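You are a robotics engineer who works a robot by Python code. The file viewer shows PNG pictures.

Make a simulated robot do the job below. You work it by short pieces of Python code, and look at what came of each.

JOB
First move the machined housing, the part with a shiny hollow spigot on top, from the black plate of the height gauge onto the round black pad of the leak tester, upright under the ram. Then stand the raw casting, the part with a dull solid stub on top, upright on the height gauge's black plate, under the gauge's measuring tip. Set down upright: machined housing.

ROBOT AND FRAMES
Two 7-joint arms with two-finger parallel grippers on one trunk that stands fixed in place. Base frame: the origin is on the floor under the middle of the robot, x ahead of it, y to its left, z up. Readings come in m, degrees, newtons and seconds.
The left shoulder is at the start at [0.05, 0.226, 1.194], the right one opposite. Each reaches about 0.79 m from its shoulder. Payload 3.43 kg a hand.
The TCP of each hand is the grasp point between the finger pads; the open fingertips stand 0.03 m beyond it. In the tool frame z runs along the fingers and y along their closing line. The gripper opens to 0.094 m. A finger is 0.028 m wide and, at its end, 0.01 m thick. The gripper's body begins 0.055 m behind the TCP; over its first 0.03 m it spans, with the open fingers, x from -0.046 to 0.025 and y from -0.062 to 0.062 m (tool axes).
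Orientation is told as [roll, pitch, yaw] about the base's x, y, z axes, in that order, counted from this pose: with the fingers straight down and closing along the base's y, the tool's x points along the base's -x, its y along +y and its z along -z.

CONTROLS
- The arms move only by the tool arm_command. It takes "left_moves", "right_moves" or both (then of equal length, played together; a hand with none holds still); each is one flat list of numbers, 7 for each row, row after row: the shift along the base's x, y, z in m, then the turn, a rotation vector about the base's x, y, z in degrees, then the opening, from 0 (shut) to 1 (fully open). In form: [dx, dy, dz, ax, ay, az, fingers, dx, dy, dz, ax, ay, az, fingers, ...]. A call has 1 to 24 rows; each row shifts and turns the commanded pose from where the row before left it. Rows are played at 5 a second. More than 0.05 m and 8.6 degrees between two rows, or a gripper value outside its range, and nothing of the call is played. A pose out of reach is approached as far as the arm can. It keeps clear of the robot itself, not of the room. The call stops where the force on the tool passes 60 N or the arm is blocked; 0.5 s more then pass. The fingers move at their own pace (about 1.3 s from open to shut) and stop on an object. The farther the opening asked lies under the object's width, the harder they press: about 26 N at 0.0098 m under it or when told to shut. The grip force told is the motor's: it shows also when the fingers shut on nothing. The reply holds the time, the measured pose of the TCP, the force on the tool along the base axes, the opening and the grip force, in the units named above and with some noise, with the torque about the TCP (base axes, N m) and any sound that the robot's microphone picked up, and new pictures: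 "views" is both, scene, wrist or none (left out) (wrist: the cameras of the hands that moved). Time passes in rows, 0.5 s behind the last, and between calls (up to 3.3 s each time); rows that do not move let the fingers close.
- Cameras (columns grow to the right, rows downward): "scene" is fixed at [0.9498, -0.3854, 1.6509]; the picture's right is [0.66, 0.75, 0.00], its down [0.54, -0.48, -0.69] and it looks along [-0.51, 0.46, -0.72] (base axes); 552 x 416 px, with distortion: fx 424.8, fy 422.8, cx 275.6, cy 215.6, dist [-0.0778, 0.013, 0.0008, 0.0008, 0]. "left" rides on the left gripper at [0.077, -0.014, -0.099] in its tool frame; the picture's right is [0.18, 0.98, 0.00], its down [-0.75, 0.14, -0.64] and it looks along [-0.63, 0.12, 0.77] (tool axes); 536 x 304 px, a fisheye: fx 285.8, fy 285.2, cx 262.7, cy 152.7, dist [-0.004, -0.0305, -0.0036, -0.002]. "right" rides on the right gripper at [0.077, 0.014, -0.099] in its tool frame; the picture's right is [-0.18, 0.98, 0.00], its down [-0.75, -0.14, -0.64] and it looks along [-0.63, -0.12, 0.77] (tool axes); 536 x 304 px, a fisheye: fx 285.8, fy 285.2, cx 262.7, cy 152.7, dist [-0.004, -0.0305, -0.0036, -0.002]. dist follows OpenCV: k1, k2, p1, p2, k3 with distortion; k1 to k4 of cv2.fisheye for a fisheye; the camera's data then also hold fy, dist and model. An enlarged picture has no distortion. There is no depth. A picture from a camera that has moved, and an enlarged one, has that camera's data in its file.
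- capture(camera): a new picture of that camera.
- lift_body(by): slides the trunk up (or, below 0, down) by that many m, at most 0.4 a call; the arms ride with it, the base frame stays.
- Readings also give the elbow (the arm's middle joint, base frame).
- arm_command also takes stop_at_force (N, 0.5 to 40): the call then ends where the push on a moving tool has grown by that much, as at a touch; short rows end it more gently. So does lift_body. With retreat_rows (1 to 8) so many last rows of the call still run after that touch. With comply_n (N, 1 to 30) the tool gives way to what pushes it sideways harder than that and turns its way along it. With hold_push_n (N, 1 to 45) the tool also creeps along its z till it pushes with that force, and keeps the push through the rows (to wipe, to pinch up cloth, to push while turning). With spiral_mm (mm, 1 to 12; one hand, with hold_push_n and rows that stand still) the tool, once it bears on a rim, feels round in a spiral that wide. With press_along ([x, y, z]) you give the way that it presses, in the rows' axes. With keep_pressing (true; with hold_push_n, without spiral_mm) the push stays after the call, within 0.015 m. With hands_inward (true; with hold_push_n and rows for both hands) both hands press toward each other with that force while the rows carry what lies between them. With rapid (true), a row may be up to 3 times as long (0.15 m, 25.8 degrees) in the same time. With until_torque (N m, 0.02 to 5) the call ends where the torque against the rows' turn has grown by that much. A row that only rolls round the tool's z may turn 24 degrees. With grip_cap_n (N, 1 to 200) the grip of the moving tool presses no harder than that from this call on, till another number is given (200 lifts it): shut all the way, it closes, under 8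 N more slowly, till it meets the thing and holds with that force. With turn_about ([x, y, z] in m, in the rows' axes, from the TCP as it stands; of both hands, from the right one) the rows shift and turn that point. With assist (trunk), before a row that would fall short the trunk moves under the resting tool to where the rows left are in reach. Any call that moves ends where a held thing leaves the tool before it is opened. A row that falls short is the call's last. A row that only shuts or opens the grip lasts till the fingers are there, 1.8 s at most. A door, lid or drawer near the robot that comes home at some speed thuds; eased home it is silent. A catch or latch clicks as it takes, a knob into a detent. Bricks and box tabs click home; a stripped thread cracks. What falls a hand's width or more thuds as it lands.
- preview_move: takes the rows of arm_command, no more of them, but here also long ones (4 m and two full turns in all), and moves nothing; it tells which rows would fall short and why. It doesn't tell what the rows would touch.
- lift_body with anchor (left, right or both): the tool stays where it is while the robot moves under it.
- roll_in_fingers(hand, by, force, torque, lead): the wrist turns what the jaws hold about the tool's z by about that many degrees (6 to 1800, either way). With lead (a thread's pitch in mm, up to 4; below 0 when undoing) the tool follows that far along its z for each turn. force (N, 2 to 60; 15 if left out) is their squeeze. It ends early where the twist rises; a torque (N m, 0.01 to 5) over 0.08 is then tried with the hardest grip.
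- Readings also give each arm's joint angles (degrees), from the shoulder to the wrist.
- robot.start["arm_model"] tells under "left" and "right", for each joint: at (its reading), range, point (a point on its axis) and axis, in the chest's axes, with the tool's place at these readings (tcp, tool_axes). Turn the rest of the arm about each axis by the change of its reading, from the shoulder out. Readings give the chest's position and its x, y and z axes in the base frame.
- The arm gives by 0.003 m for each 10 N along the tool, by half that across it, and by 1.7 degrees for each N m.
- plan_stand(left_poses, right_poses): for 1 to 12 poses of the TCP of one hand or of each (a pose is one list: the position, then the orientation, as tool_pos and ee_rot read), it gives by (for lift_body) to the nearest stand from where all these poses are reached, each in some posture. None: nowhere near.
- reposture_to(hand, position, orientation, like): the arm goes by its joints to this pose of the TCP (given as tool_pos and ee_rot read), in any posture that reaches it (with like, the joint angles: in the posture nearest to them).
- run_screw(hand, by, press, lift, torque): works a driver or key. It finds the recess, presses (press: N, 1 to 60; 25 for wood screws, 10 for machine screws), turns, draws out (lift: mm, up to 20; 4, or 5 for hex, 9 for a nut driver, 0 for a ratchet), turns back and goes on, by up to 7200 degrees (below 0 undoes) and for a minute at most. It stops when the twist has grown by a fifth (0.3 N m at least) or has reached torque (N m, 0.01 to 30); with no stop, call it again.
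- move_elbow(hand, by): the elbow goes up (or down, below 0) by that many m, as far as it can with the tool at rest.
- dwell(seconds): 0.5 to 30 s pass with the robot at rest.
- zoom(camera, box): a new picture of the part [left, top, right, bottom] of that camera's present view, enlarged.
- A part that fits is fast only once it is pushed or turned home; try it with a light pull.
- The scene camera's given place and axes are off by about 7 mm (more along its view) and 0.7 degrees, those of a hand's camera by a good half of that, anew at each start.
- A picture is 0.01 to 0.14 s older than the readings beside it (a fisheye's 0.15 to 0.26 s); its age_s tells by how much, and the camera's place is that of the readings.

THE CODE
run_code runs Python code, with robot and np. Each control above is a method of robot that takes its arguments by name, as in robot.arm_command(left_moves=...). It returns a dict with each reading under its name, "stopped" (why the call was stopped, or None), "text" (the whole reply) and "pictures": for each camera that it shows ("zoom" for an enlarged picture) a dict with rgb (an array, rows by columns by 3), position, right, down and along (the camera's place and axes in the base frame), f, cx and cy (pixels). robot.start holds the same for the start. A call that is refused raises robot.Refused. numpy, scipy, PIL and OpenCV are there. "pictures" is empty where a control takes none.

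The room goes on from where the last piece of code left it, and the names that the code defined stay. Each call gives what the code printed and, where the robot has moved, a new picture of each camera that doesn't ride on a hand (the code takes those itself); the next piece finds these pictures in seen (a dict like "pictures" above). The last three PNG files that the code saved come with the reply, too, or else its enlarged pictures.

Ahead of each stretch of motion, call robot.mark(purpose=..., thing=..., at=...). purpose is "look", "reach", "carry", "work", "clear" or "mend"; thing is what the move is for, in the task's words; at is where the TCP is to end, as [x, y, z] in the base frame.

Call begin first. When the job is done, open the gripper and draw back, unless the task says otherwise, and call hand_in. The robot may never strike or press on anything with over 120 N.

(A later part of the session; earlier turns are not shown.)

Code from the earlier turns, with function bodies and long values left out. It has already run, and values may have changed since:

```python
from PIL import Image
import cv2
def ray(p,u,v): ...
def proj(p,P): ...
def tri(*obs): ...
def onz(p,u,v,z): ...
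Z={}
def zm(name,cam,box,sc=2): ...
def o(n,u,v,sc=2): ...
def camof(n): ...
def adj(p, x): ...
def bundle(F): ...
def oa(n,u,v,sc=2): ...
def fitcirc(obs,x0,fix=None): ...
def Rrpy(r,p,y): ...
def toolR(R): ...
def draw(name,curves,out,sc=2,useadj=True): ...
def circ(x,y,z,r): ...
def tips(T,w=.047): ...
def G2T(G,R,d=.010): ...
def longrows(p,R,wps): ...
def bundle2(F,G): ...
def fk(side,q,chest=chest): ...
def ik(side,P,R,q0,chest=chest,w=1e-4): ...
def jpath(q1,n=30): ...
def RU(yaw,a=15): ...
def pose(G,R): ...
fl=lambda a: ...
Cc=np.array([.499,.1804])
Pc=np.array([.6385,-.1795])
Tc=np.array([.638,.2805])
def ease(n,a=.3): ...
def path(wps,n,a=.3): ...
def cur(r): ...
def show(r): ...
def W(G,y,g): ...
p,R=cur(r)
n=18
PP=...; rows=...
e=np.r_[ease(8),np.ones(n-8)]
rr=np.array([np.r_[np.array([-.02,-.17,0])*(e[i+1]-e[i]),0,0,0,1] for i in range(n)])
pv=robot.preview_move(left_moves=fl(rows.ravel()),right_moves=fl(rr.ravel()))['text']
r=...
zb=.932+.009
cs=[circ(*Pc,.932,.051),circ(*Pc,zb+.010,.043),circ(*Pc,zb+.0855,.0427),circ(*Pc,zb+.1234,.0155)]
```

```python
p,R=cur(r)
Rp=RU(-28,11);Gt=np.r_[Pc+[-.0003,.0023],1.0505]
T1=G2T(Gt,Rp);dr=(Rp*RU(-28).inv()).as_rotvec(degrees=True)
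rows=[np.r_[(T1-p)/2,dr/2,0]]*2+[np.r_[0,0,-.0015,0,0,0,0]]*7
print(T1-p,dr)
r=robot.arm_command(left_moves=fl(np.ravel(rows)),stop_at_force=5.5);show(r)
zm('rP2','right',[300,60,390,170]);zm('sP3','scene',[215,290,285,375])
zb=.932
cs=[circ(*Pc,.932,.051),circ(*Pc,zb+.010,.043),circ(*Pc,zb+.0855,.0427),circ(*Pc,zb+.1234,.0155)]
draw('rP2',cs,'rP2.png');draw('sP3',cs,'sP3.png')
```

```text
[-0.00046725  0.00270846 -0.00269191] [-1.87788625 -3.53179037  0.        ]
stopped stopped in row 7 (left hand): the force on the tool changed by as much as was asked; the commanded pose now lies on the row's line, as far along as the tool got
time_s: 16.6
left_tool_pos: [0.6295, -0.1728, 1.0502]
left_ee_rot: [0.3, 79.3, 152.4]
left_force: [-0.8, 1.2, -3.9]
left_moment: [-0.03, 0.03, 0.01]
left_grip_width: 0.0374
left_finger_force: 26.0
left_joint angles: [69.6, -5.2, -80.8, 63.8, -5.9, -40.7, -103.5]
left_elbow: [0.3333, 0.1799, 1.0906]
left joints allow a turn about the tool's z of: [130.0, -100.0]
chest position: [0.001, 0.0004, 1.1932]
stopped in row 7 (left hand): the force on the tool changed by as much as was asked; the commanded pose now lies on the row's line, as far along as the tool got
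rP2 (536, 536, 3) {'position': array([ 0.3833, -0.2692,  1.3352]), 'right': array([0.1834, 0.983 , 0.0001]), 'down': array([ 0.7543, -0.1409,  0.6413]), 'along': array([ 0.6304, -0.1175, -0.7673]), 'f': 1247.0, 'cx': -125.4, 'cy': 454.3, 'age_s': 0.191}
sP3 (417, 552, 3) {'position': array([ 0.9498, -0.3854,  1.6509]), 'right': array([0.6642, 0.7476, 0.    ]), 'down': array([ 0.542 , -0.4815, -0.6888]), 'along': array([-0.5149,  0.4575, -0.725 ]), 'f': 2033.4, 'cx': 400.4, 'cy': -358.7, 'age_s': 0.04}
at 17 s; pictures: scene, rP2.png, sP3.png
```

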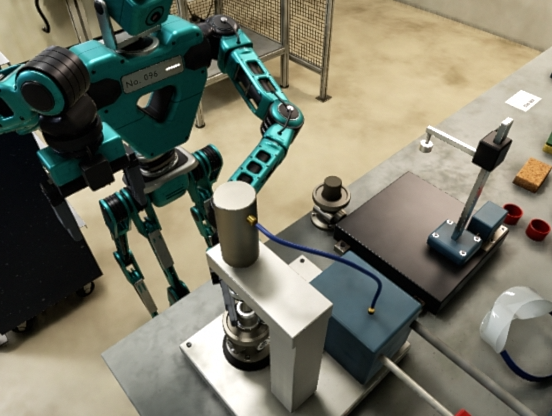

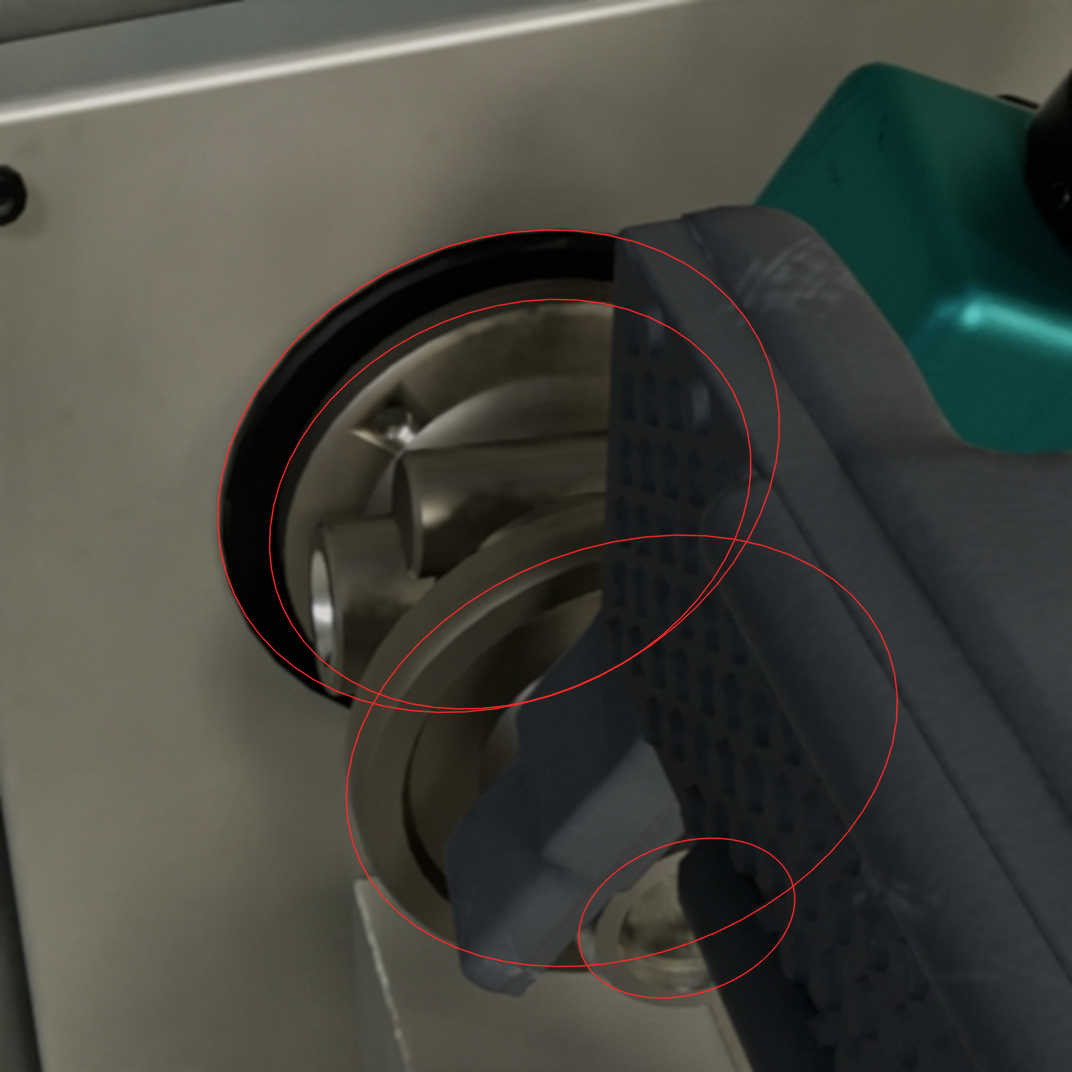

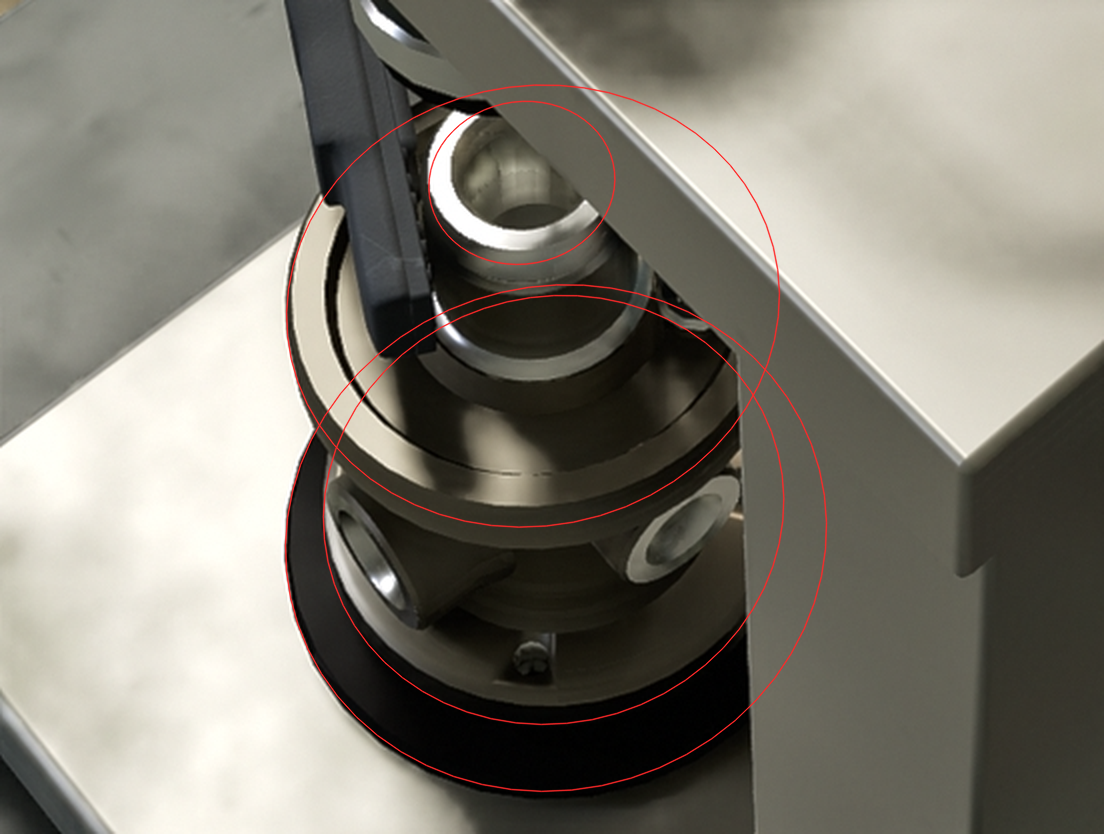

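```python
p,R=cur(r)
Tb=G2T([.562,-.135,1.068],RU(-28,14))
robot.mark(purpose='clear',thing='machined housing',at=fl(Tb))
p1=p+[0,0,-.001]
rows,PP=path([(p1,R,.7),(p1-toolR(R)[:,2]*.04,R,.8),(Tb,RU(-28,14),.85)],5)
rows=np.vstack([[0,0,-.001,0,0,0,0],[0,0,0,0,0,0,.7],rows])
r=robot.arm_command(left_moves=fl(rows.ravel()));show(r)
zm('rP2','right',[300,60,390,170]);zm('sP3','scene',[215,290,285,375]);zm('lP4','left',[170,0,370,200])
zb=.933
cs=[circ(*Pc,zb,.051),circ(*Pc,zb+.010,.043),circ(*Pc,zb+.0855,.0427),circ(*Pc,zb+.1234,.0155)]
draw('rP2',cs,'rP2.png');draw('sP3',cs,'sP3.png');draw('lP4',cs,'lP4.png')
```

```text
stopped None
time_s: 19.5
left_tool_pos: [0.5535, -0.1337, 1.0702]
left_ee_rot: [-1.0, 76.2, 150.9]
left_force: [0.5, -0.1, 0.2]
left_moment: [-0.04, -0.01, 0.03]
left_grip_width: 0.0795
left_finger_force: 0.0
left_joint angles: [69.3, 6.8, -81.2, 92.6, 0.6, -58.3, -107.5]
left_elbow: [0.3373, 0.2416, 1.0903]
left joints allow a turn about the tool's z of: [140.0, -140.0]
chest position: [-0.0003, -0.0001, 1.1937]
rP2 (536, 536, 3) {'position': array([ 0.3829, -0.2691,  1.3354]), 'right': array([0.1833, 0.983 , 0.0002]), 'down': array([ 0.754 , -0.1408,  0.6417]), 'along': array([ 0.6308, -0.1175, -0.767 ]), 'f': 1247.0, 'cx': -125.4, 'cy': 454.3, 'age_s': 0.189}
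sP3 (417, 552, 3) {'position': array([ 0.9498, -0.3854,  1.6509]), 'right': array([0.6642, 0.7476, 0.    ]), 'down': array([ 0.542 , -0.4815, -0.6888]), 'along': array([-0.5149,  0.4575, -0.725 ]), 'f': 2033.4, 'cx': 400.4, 'cy': -358.7, 'age_s': 0.071}
lP4 (536, 536, 3) {'position': array([ 0.4916, -0.0848,  1.1705]), 'right': array([-0.4243, -0.8885,  0.1747]), 'down': array([-0.7755,  0.2569, -0.5768]), 'along': array([ 0.4676, -0.3802, -0.798 ]), 'f': 651.3, 'cx': 246.0, 'cy': 417.0, 'age_s': 0.229}
at 20 s; pictures: scene, rP2.png, sP3.png, lP4.png
```

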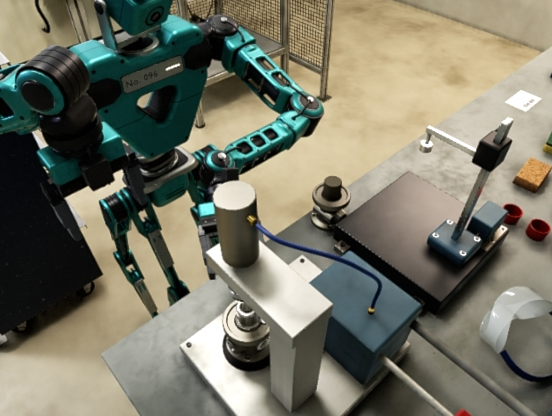

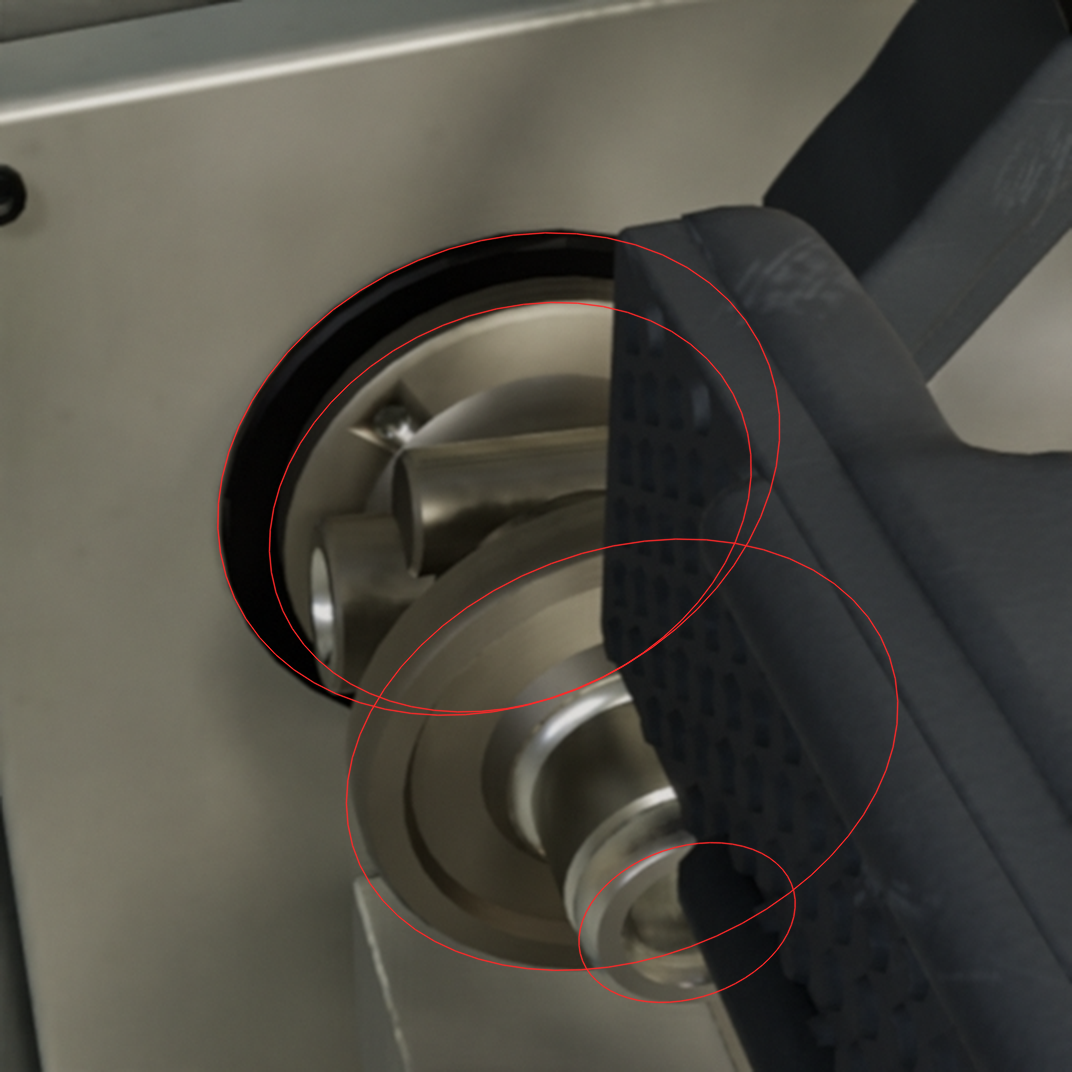

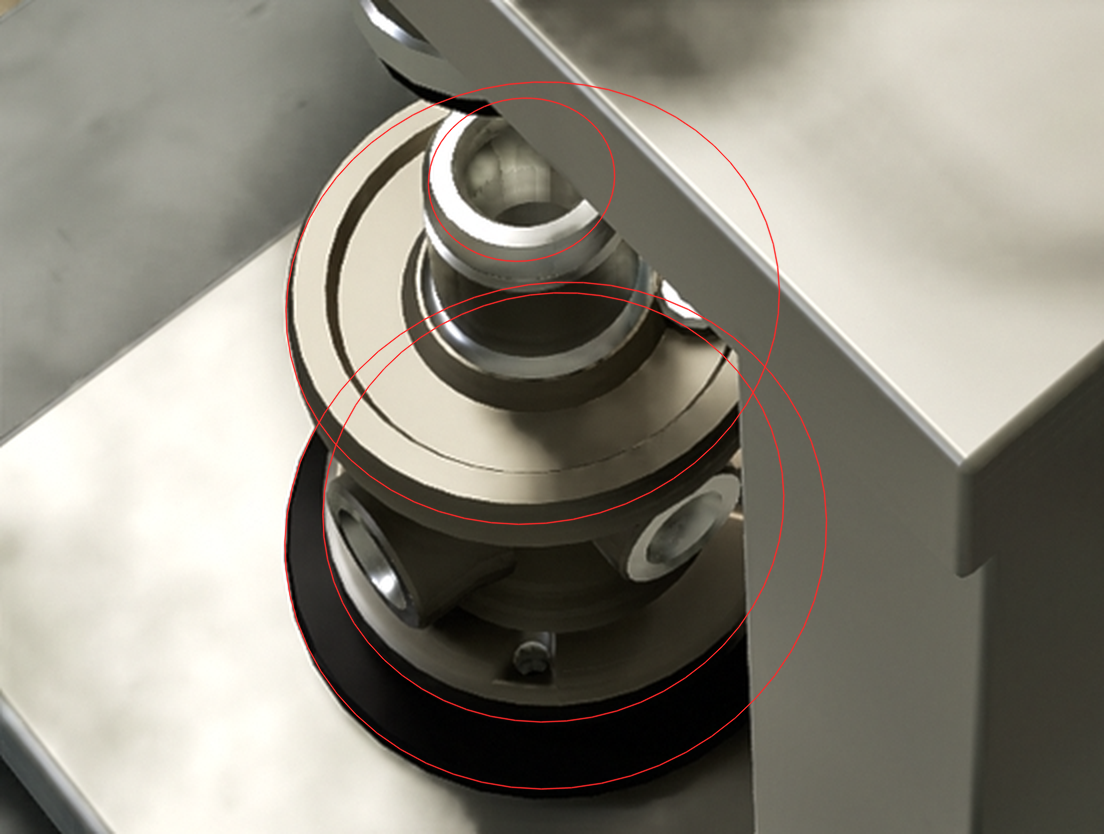

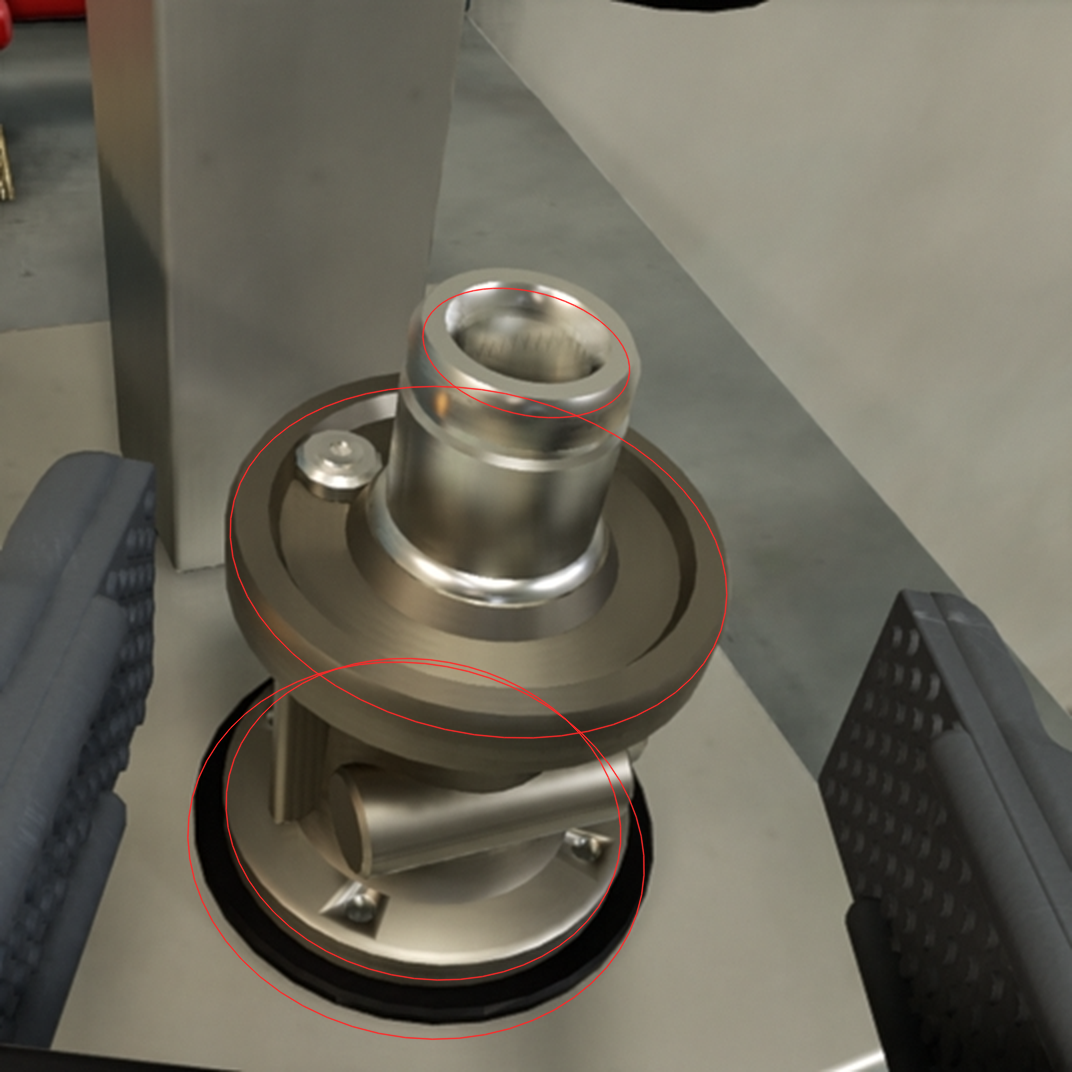

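```python
p,R=cur(r);Rc=RU(-22);Tcg=G2T([*Cc,1.008],Rc)
rows,PP=path([(p,R,.85),W([.515,-.01,1.078],-26,.85),W([.486,.13,1.072],-23,.85),W([.483,.187,1.052],-22,.85)],10,a=.25)
pv=robot.preview_move(left_moves=fl(rows.ravel()))['text'];print(pv)
if 'every row' in pv:
    robot.mark(purpose='reach',thing='raw casting',at=fl(Tcg))
    r=robot.arm_command(left_moves=fl(rows.ravel()));show(r)
    zm('lC2','left',[160,40,370,230]);zm('sC2','scene',[285,145,385,245])
    cs=[circ(*Cc,1.022,.019),circ(*Cc,.984,.0427),circ(*Cc,.911,.043)]
    draw('lC2',cs,'lC2.png');draw('sC2',cs,'sC2.png')
```

```text
every row is in reach
stopped None
time_s: 21.9
left_tool_pos: [0.4739, 0.1911, 1.0547]
left_ee_rot: [1.2, 74.8, 159.0]
left_force: [0.4, -0.3, 0.3]
left_moment: [-0.02, 0.02, -0.01]
left_grip_width: 0.0795
left_finger_force: 0.1
left_joint angles: [57.4, 72.2, -75.2, 133.9, -0.5, -39.7, -100.4]
left_elbow: [0.1482, 0.5069, 1.1383]
left joints allow a turn about the tool's z of: [110.0, -340.0]
chest position: [-0.0003, 0.0, 1.1937]
lC2 (536, 536, 3) {'position': array([0.4094, 0.2335, 1.1547]), 'right': array([-0.3239, -0.9285,  0.1819]), 'down': array([-0.8129,  0.1747, -0.5555]), 'along': array([ 0.4841, -0.3278, -0.8113]), 'f': 654.2, 'cx': 261.3, 'cy': 316.4, 'age_s': 0.218}
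sC2 (417, 552, 3) {'position': array([ 0.9498, -0.3854,  1.6509]), 'right': array([0.6642, 0.7476, 0.    ]), 'down': array([ 0.542 , -0.4815, -0.6888]), 'along': array([-0.5149,  0.4575, -0.725 ]), 'f': 1753.2, 'cx': 29.2, 'cy': 294.8, 'age_s': 0.06}
at 22 s; pictures: scene, lC2.png, sC2.png
```

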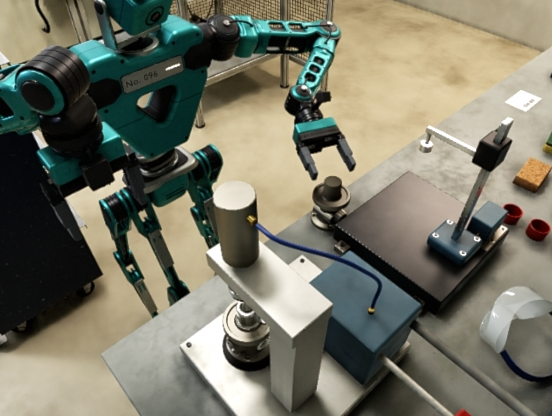

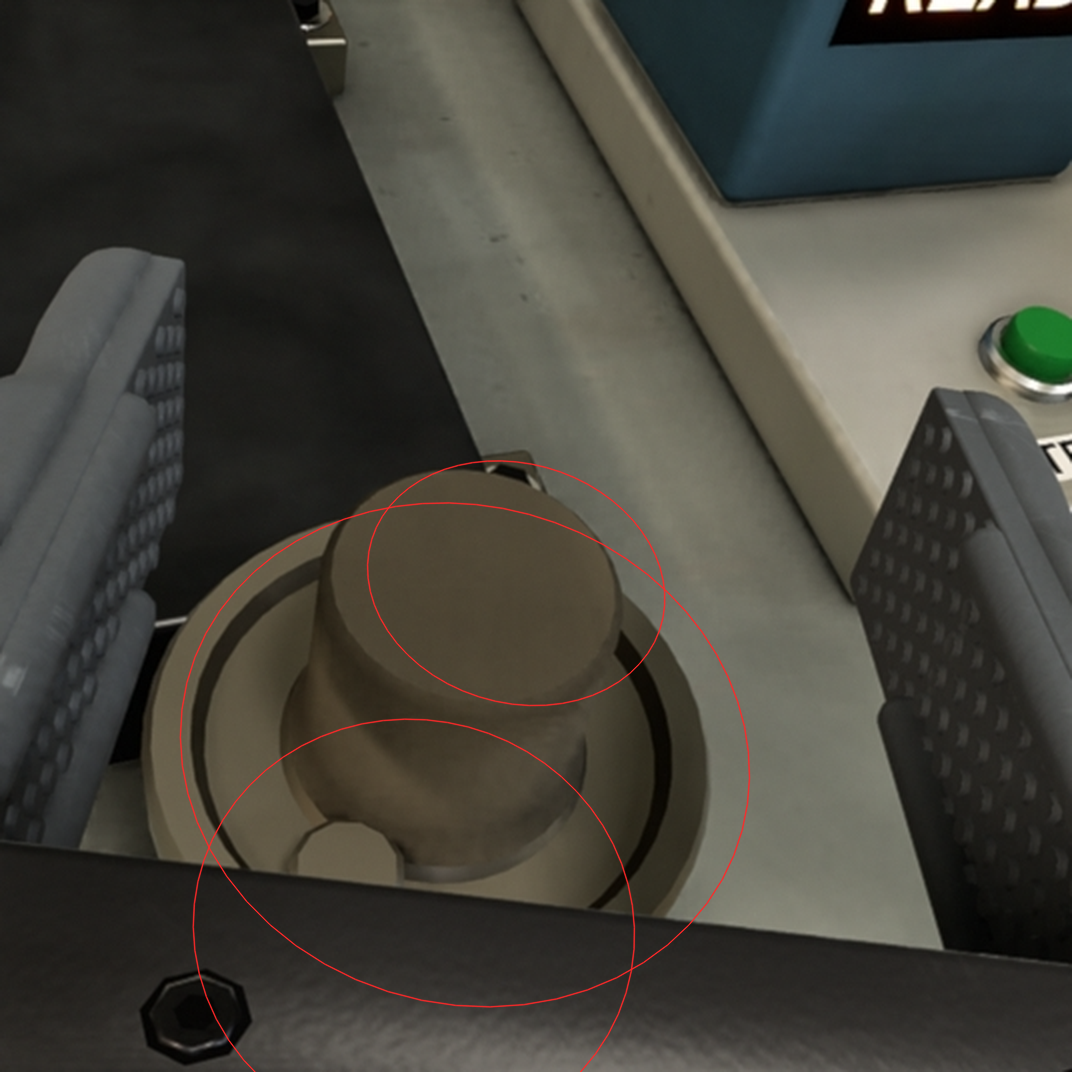

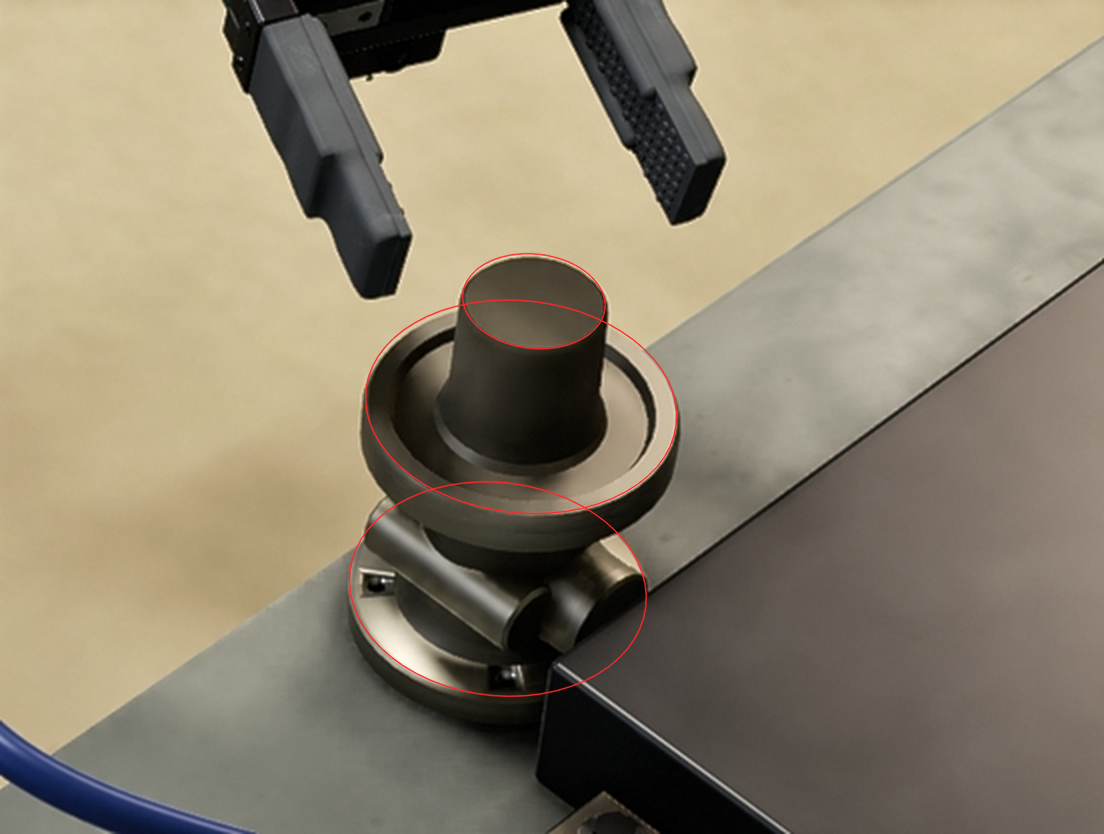

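```python
DC=.013
p=PP[-1]*.5+cur(r)[0]*.5;Tcg=G2T([*Cc,1.008],Rc,DC)
rows,PP=path([(p,Rc,.85),(Tcg,Rc,.72)],4)
pv=robot.preview_move(left_moves=fl(rows.ravel()))['text'];print(pv)
r=robot.arm_command(left_moves=fl(rows.ravel()));show(r);print(Tcg)
old=Z['sC2']['rgb'].astype(float);new=zm('sC3','scene',[285,145,385,245])['rgb'].astype(float)
t=cv2.cvtColor(old[275:355,172:272].astype(np.float32),cv2.COLOR_RGB2GRAY)
m=cv2.matchTemplate(cv2.cvtColor(new.astype(np.float32),cv2.COLOR_RGB2GRAY),t,cv2.TM_CCOEFF_NORMED);_,mv,_,ml=cv2.minMaxLoc(m);print(mv,ml)
if r['stopped'] is None and abs(ml[0]-172)<4 and abs(ml[1]-275)<4 and np.linalg.norm(np.array(r['left_tool_pos'])-Tcg)<.004:
    r=robot.arm_command(left_moves=[0,0,0,0,0,0,0]);show(r);rg2=r
zm('lC3','left',[170,40,370,220]);zm('sC3','scene',[285,145,385,245])
draw('lC3',cs,'lC3.png');draw('sC3',cs,'sC3.png')
```

```text
every row is in reach
stopped None
time_s: 23.2
left_tool_pos: [0.4865, 0.1872, 1.0119]
left_ee_rot: [1.1, 74.9, 159.1]
left_force: [0.0, 0.1, -0.9]
left_moment: [0.02, 0.01, 0.03]
left_grip_width: 0.0674
left_finger_force: 0.1
left_joint angles: [50.9, 67.1, -75.7, 127.7, -11.1, -38.3, -95.7]
left_elbow: [0.1598, 0.4973, 1.1118]
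left joints allow a turn about the tool's z of: [120.0, -310.0]
chest position: [-0.0003, -0.0001, 1.1937]
[0.48735732 0.18510395 1.01136465]
sC3 (417, 552, 3) {'position': array([ 0.9498, -0.3854,  1.6509]), 'right': array([0.6642, 0.7476, 0.    ]), 'down': array([ 0.542 , -0.4815, -0.6888]), 'along': array([-0.5149,  0.4575, -0.725 ]), 'f': 1753.2, 'cx': 29.2, 'cy': 294.8, 'age_s': 0.038}
0.9987920522689819 (172, 275)
stopped None
time_s: 24.9
left_tool_pos: [0.4861, 0.1872, 1.012]
left_ee_rot: [0.9, 74.8, 158.8]
left_force: [-1.6, -1.8, -0.3]
left_mean force: [-0.32, -1.13, 0.12]
left_moment: [0.08, -0.01, -0.07]
left_grip_width: 0.0375
left_finger_force: 26.2
left_joint angles: [50.8, 67.2, -75.7, 127.7, -11.2, -38.1, -95.6]
left_elbow: [0.158, 0.4987, 1.1113]
left joints allow a turn about the tool's z of: [120.0, -310.0]
chest position: [-0.0003, -0.0003, 1.1937]
lC3 (536, 536, 3) {'position': array([0.4235, 0.2274, 1.1126]), 'right': array([-0.3225, -0.9287,  0.1834]), 'down': array([-0.8112,  0.1713, -0.5591]), 'along': array([ 0.4878, -0.3291, -0.8086]), 'f': 689.9, 'cx': 246.4, 'cy': 332.7, 'age_s': 0.223}
sC3 (417, 552, 3) {'position': array([ 0.9498, -0.3854,  1.6509]), 'right': array([0.6642, 0.7476, 0.    ]), 'down': array([ 0.542 , -0.4815, -0.6888]), 'along': array([-0.5149,  0.4575, -0.725 ]), 'f': 1753.2, 'cx': 29.2, 'cy': 294.8, 'age_s': 0.065}
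at 25 s; pictures: scene, lC3.png, sC3.png
```

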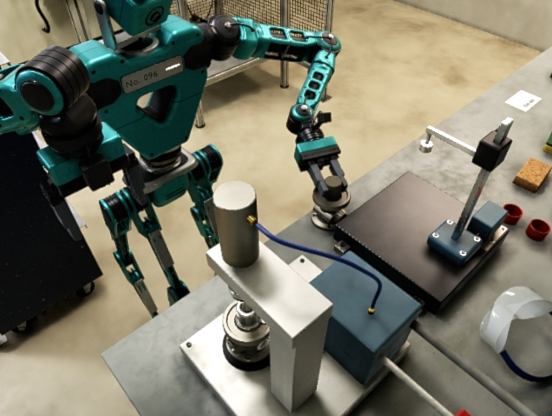

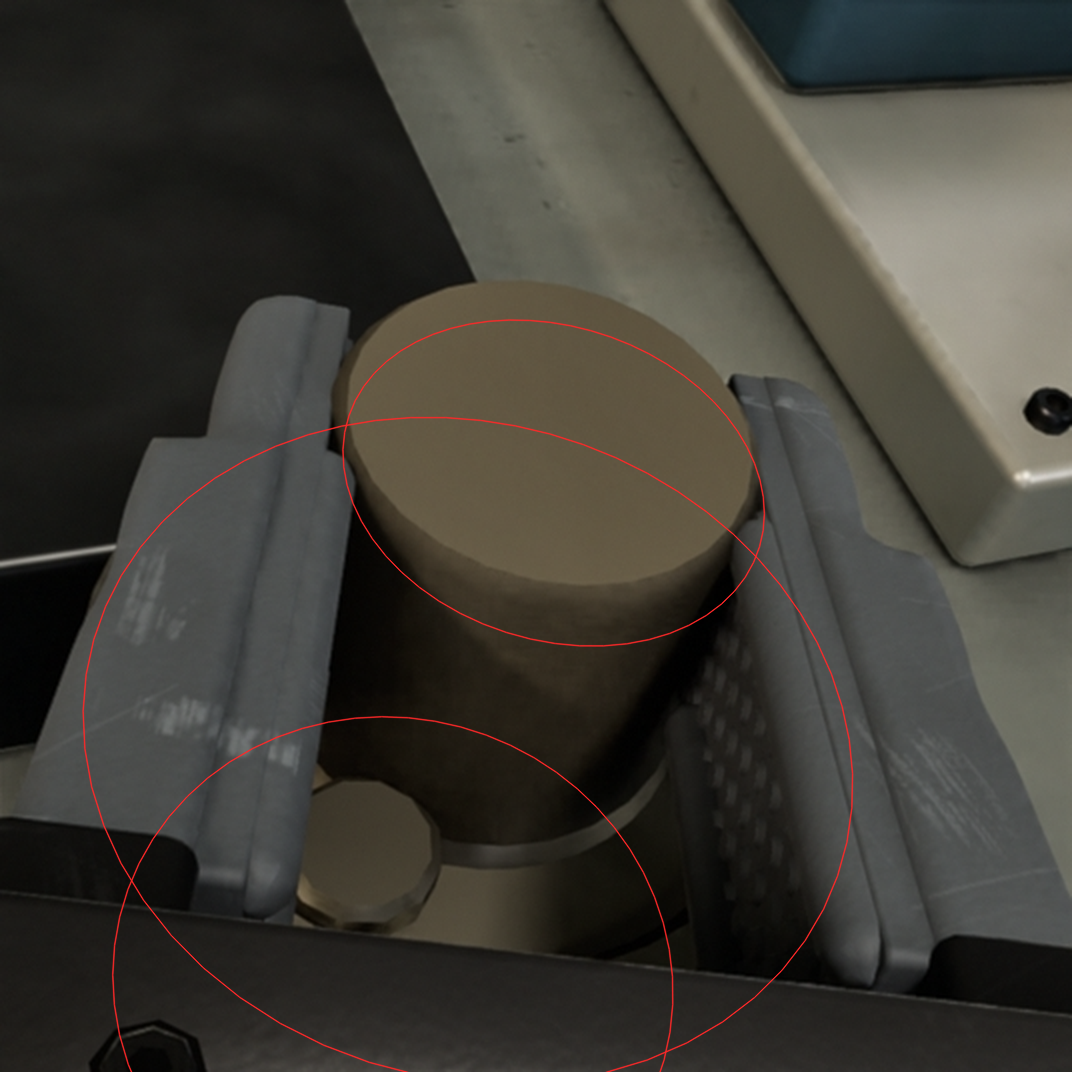

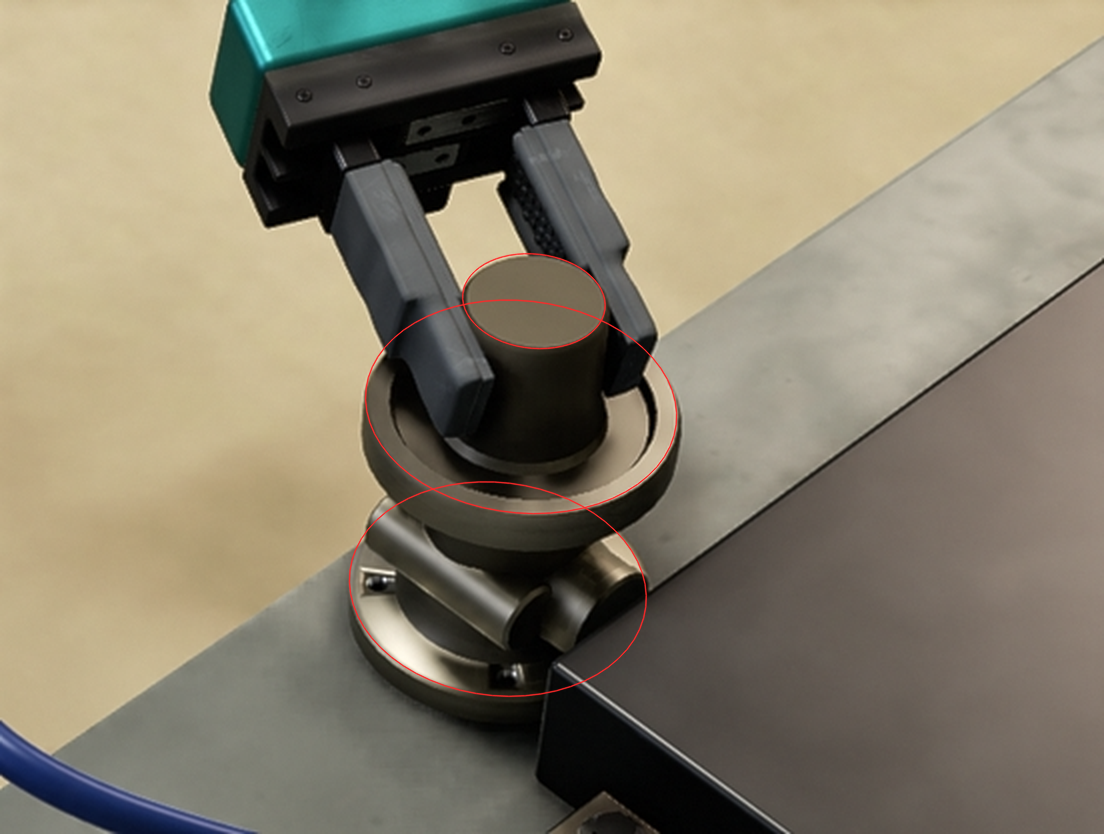

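```python
def WC(G,y,g): return (G2T(G,RU(y),DC),RU(y),g)
p,R=cur(r)
rows,PP=path([(p,R,0),(p+[-.002,0,.045],R,0),WC([.505,.192,1.078],-21,0),WC([.57,.245,1.08],-16,0),WC([*Tc,1.066],-12,0)],14,a=.25)
print(PP.round(3));pv=robot.preview_move(left_moves=fl(rows.ravel()))['text'];print(pv)
if 'every row' in pv:
    robot.mark(purpose='carry',thing='raw casting',at=fl(G2T([*Tc,1.055],RU(-12),DC)))
    r=robot.arm_command(left_moves=fl(rows.ravel()));show(r)
zm('lT','left',[170,0,370,220]);zm('sT','scene',[365,120,465,240]);zm('rT2','right',[490,80,536,170])
zb=.949+.010
cs=[circ(*Tc,zb+.120,.019),circ(*Tc,zb+.082,.0427),circ(*Tc,zb+.009,.043),circ(*Tc,1.1526,.013)]
for n in('lT','sT','rT2'):draw(n,cs,n+'.png')
```

```text
[[0.486 0.187 1.012]
 [0.486 0.187 1.017]
 [0.485 0.187 1.03 ]
 [0.484 0.187 1.048]
 [0.486 0.189 1.069]
 [0.495 0.198 1.082]
 [0.507 0.209 1.082]
 [0.524 0.223 1.083]
 [0.542 0.237 1.083]
 [0.559 0.249 1.083]
 [0.576 0.259 1.082]
 [0.594 0.269 1.078]
 [0.61  0.277 1.074]
 [0.622 0.281 1.071]
 [0.626 0.283 1.069]]
every row is in reach
stopped None
time_s: 28.7
left_tool_pos: [0.625, 0.2822, 1.0686]
left_ee_rot: [-0.4, 74.8, 167.7]
left_force: [-0.5, 0.8, -8.0]
left_moment: [0.03, 0.1, 0.02]
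left_grip_width: 0.0377
left_finger_force: 26.0
left_joint angles: [68.3, 61.7, -75.5, 100.3, 17.0, -27.9, -113.8]
left_elbow: [0.2015, 0.4847, 1.1384]
left joints allow a turn about the tool's z of: [120.0, -360.0]
chest position: [0.0001, -0.0004, 1.1933]
lT (536, 536, 3) {'position': array([0.556 , 0.3102, 1.1707]), 'right': array([-0.1595, -0.9714,  0.1759]), 'down': array([-0.8297,  0.0354, -0.5572]), 'along': array([ 0.535 , -0.2348, -0.8116]), 'f': 604.0, 'cx': 247.6, 'cy': 382.7, 'age_s': 0.223}
sT (417, 552, 3) {'position': array([ 0.9498, -0.3854,  1.6509]), 'right': array([0.6642, 0.7476, 0.    ]), 'down': array([ 0.542 , -0.4815, -0.6888]), 'along': array([-0.5149,  0.4575, -0.725 ]), 'f': 1442.8, 'cx': -204.0, 'cy': 332.7, 'age_s': 0.031}
rT2 (536, 536, 3) {'position': array([ 0.3837, -0.2688,  1.3352]), 'right': array([ 0.1834,  0.983 , -0.0003]), 'down': array([ 0.7546, -0.1406,  0.6411]), 'along': array([ 0.6301, -0.1178, -0.7675]), 'f': 909.6, 'cx': -955.8, 'cy': 422.0, 'age_s': 0.183}
at 29 s; pictures: scene, lT.png, sT.png, rT2.png
```

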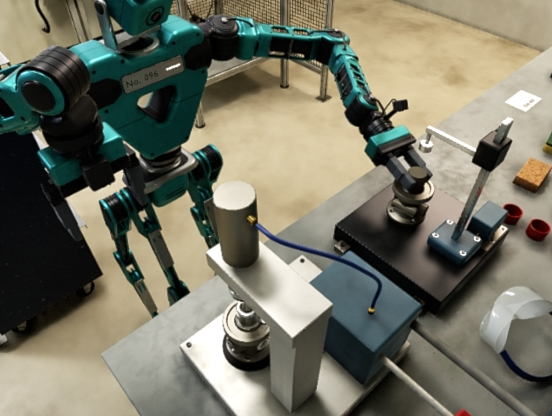

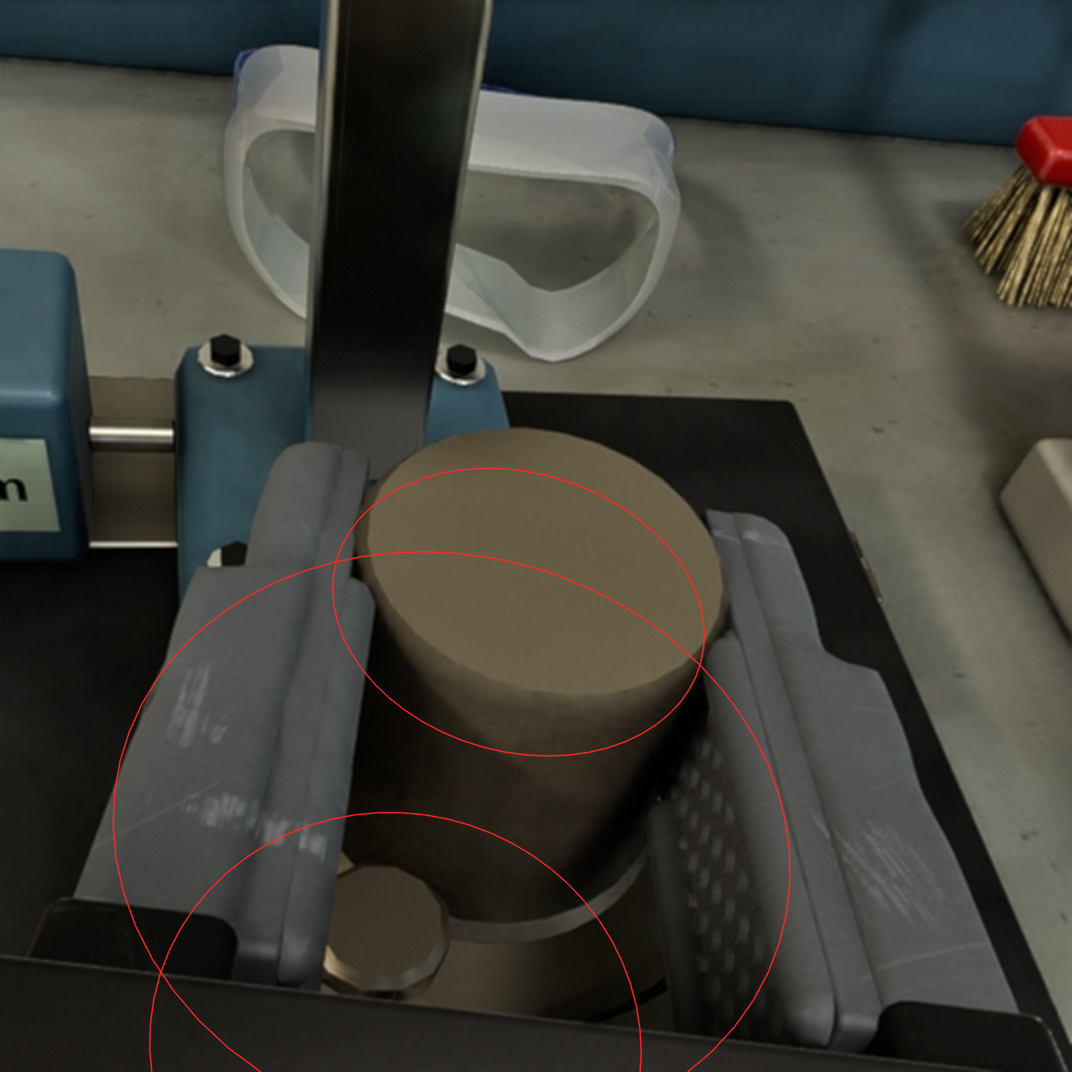

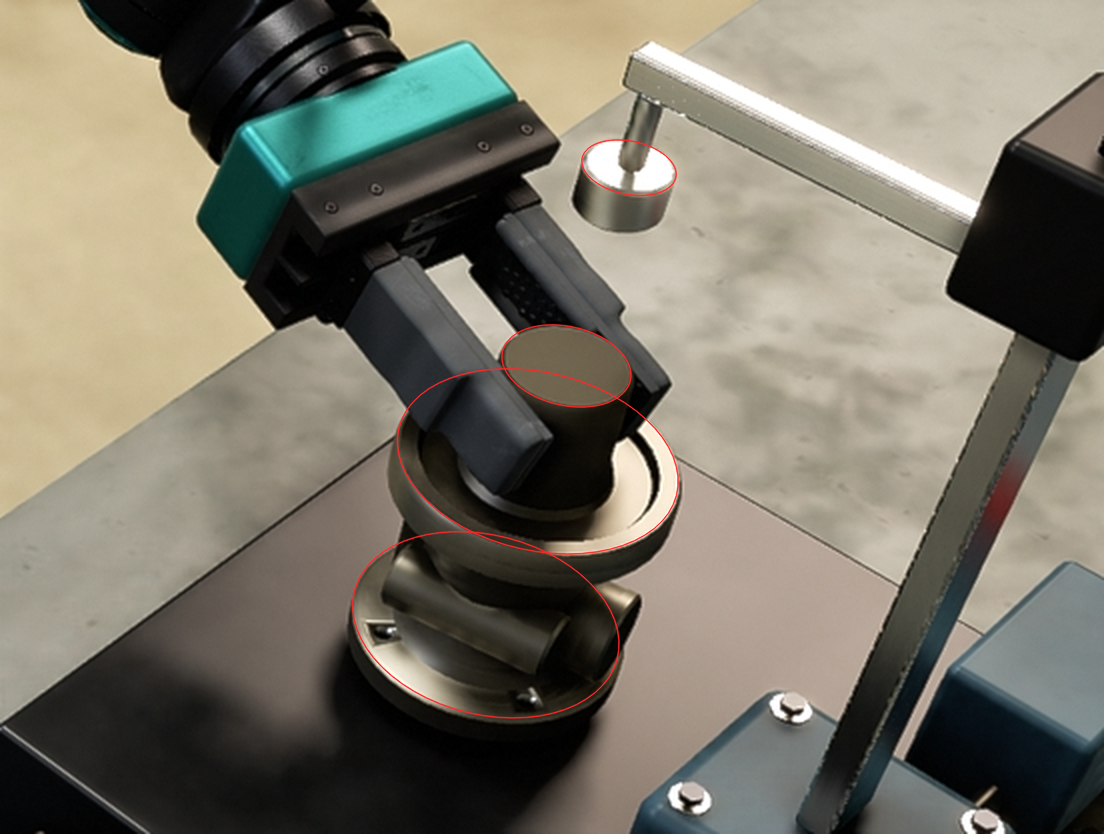

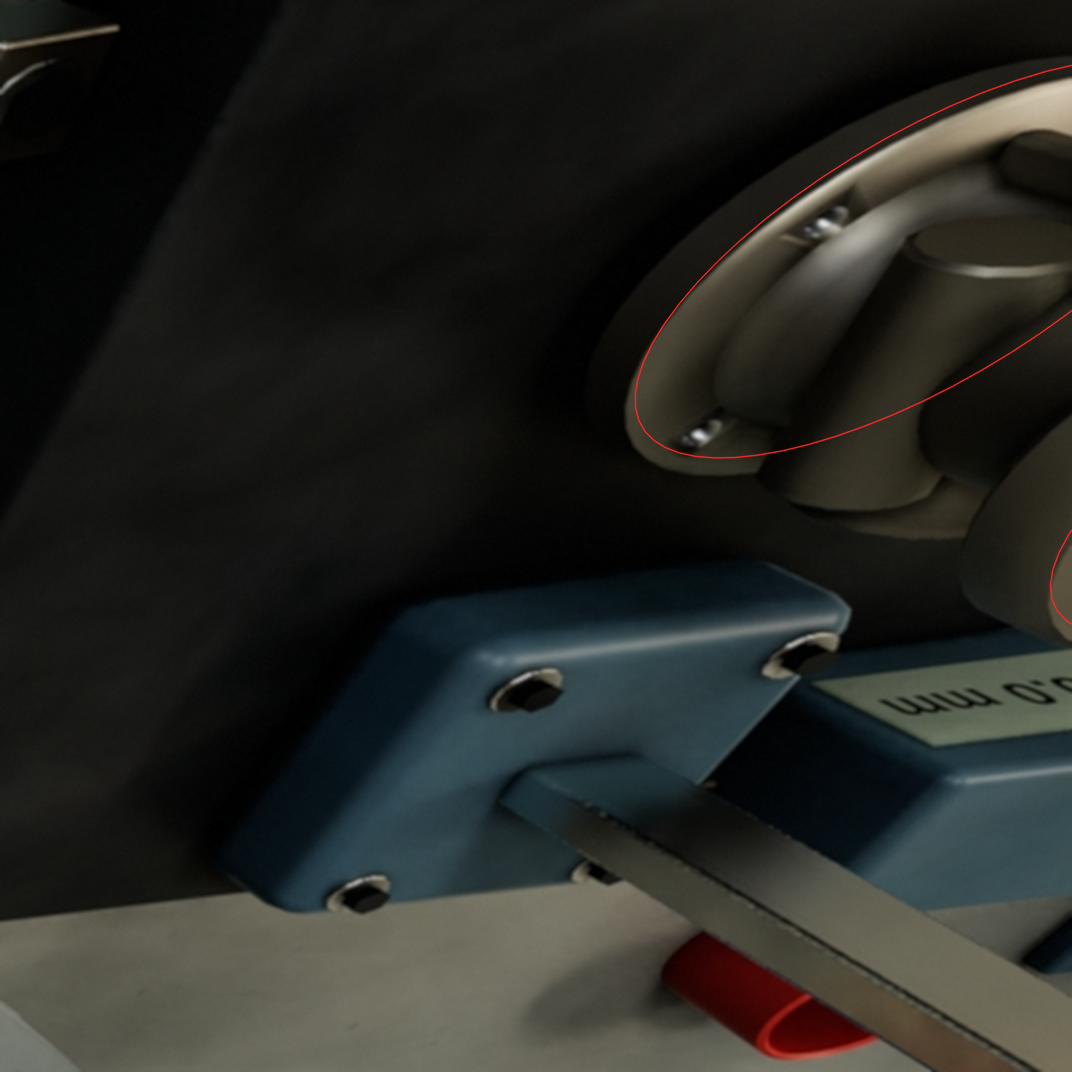

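```python
rows=[[0,0,-.003,0,0,0,0]]*2+[[0,0,-.0015,0,0,0,0]]*8
r=robot.arm_command(left_moves=fl(np.ravel(rows)),stop_at_force=7);show(r)
zm('sT','scene',[365,120,465,240])
zb=.949
cs=[circ(*Tc,zb+.120,.019),circ(*Tc,zb+.082,.0427),circ(*Tc,zb+.009,.043),circ(*Tc,1.1526,.013)]
draw('sT',cs,'sT.png')
```

```text
stopped stopped in row 7 (left hand): the force on the tool changed by as much as was asked; the commanded pose now lies on the row's line, as far along as the tool got
time_s: 30.6
left_tool_pos: [0.6256, 0.2823, 1.0606]
left_ee_rot: [0.1, 74.9, 168.1]
left_force: [0.2, 1.7, -3.2]
left_moment: [0.0, 0.09, 0.02]
left_grip_width: 0.0377
left_finger_force: 26.0
left_joint angles: [66.6, 61.4, -74.9, 99.7, 14.9, -27.3, -112.5]
left_elbow: [0.1999, 0.4844, 1.1347]
left joints allow a turn about the tool's z of: [130.0, -350.0]
chest position: [-0.0001, -0.0004, 1.1932]
stopped in row 7 (left hand): the force on the tool changed by as much as was asked; the commanded pose now lies on the row's line, as far along as the tool got
sT (417, 552, 3) {'position': array([ 0.9498, -0.3854,  1.6509]), 'right': array([0.6642, 0.7476, 0.    ]), 'down': array([ 0.542 , -0.4815, -0.6888]), 'along': array([-0.5149,  0.4575, -0.725 ]), 'f': 1442.8, 'cx': -204.0, 'cy': 332.7, 'age_s': 0.087}
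at 31 s; pictures: scene, sT.png
```

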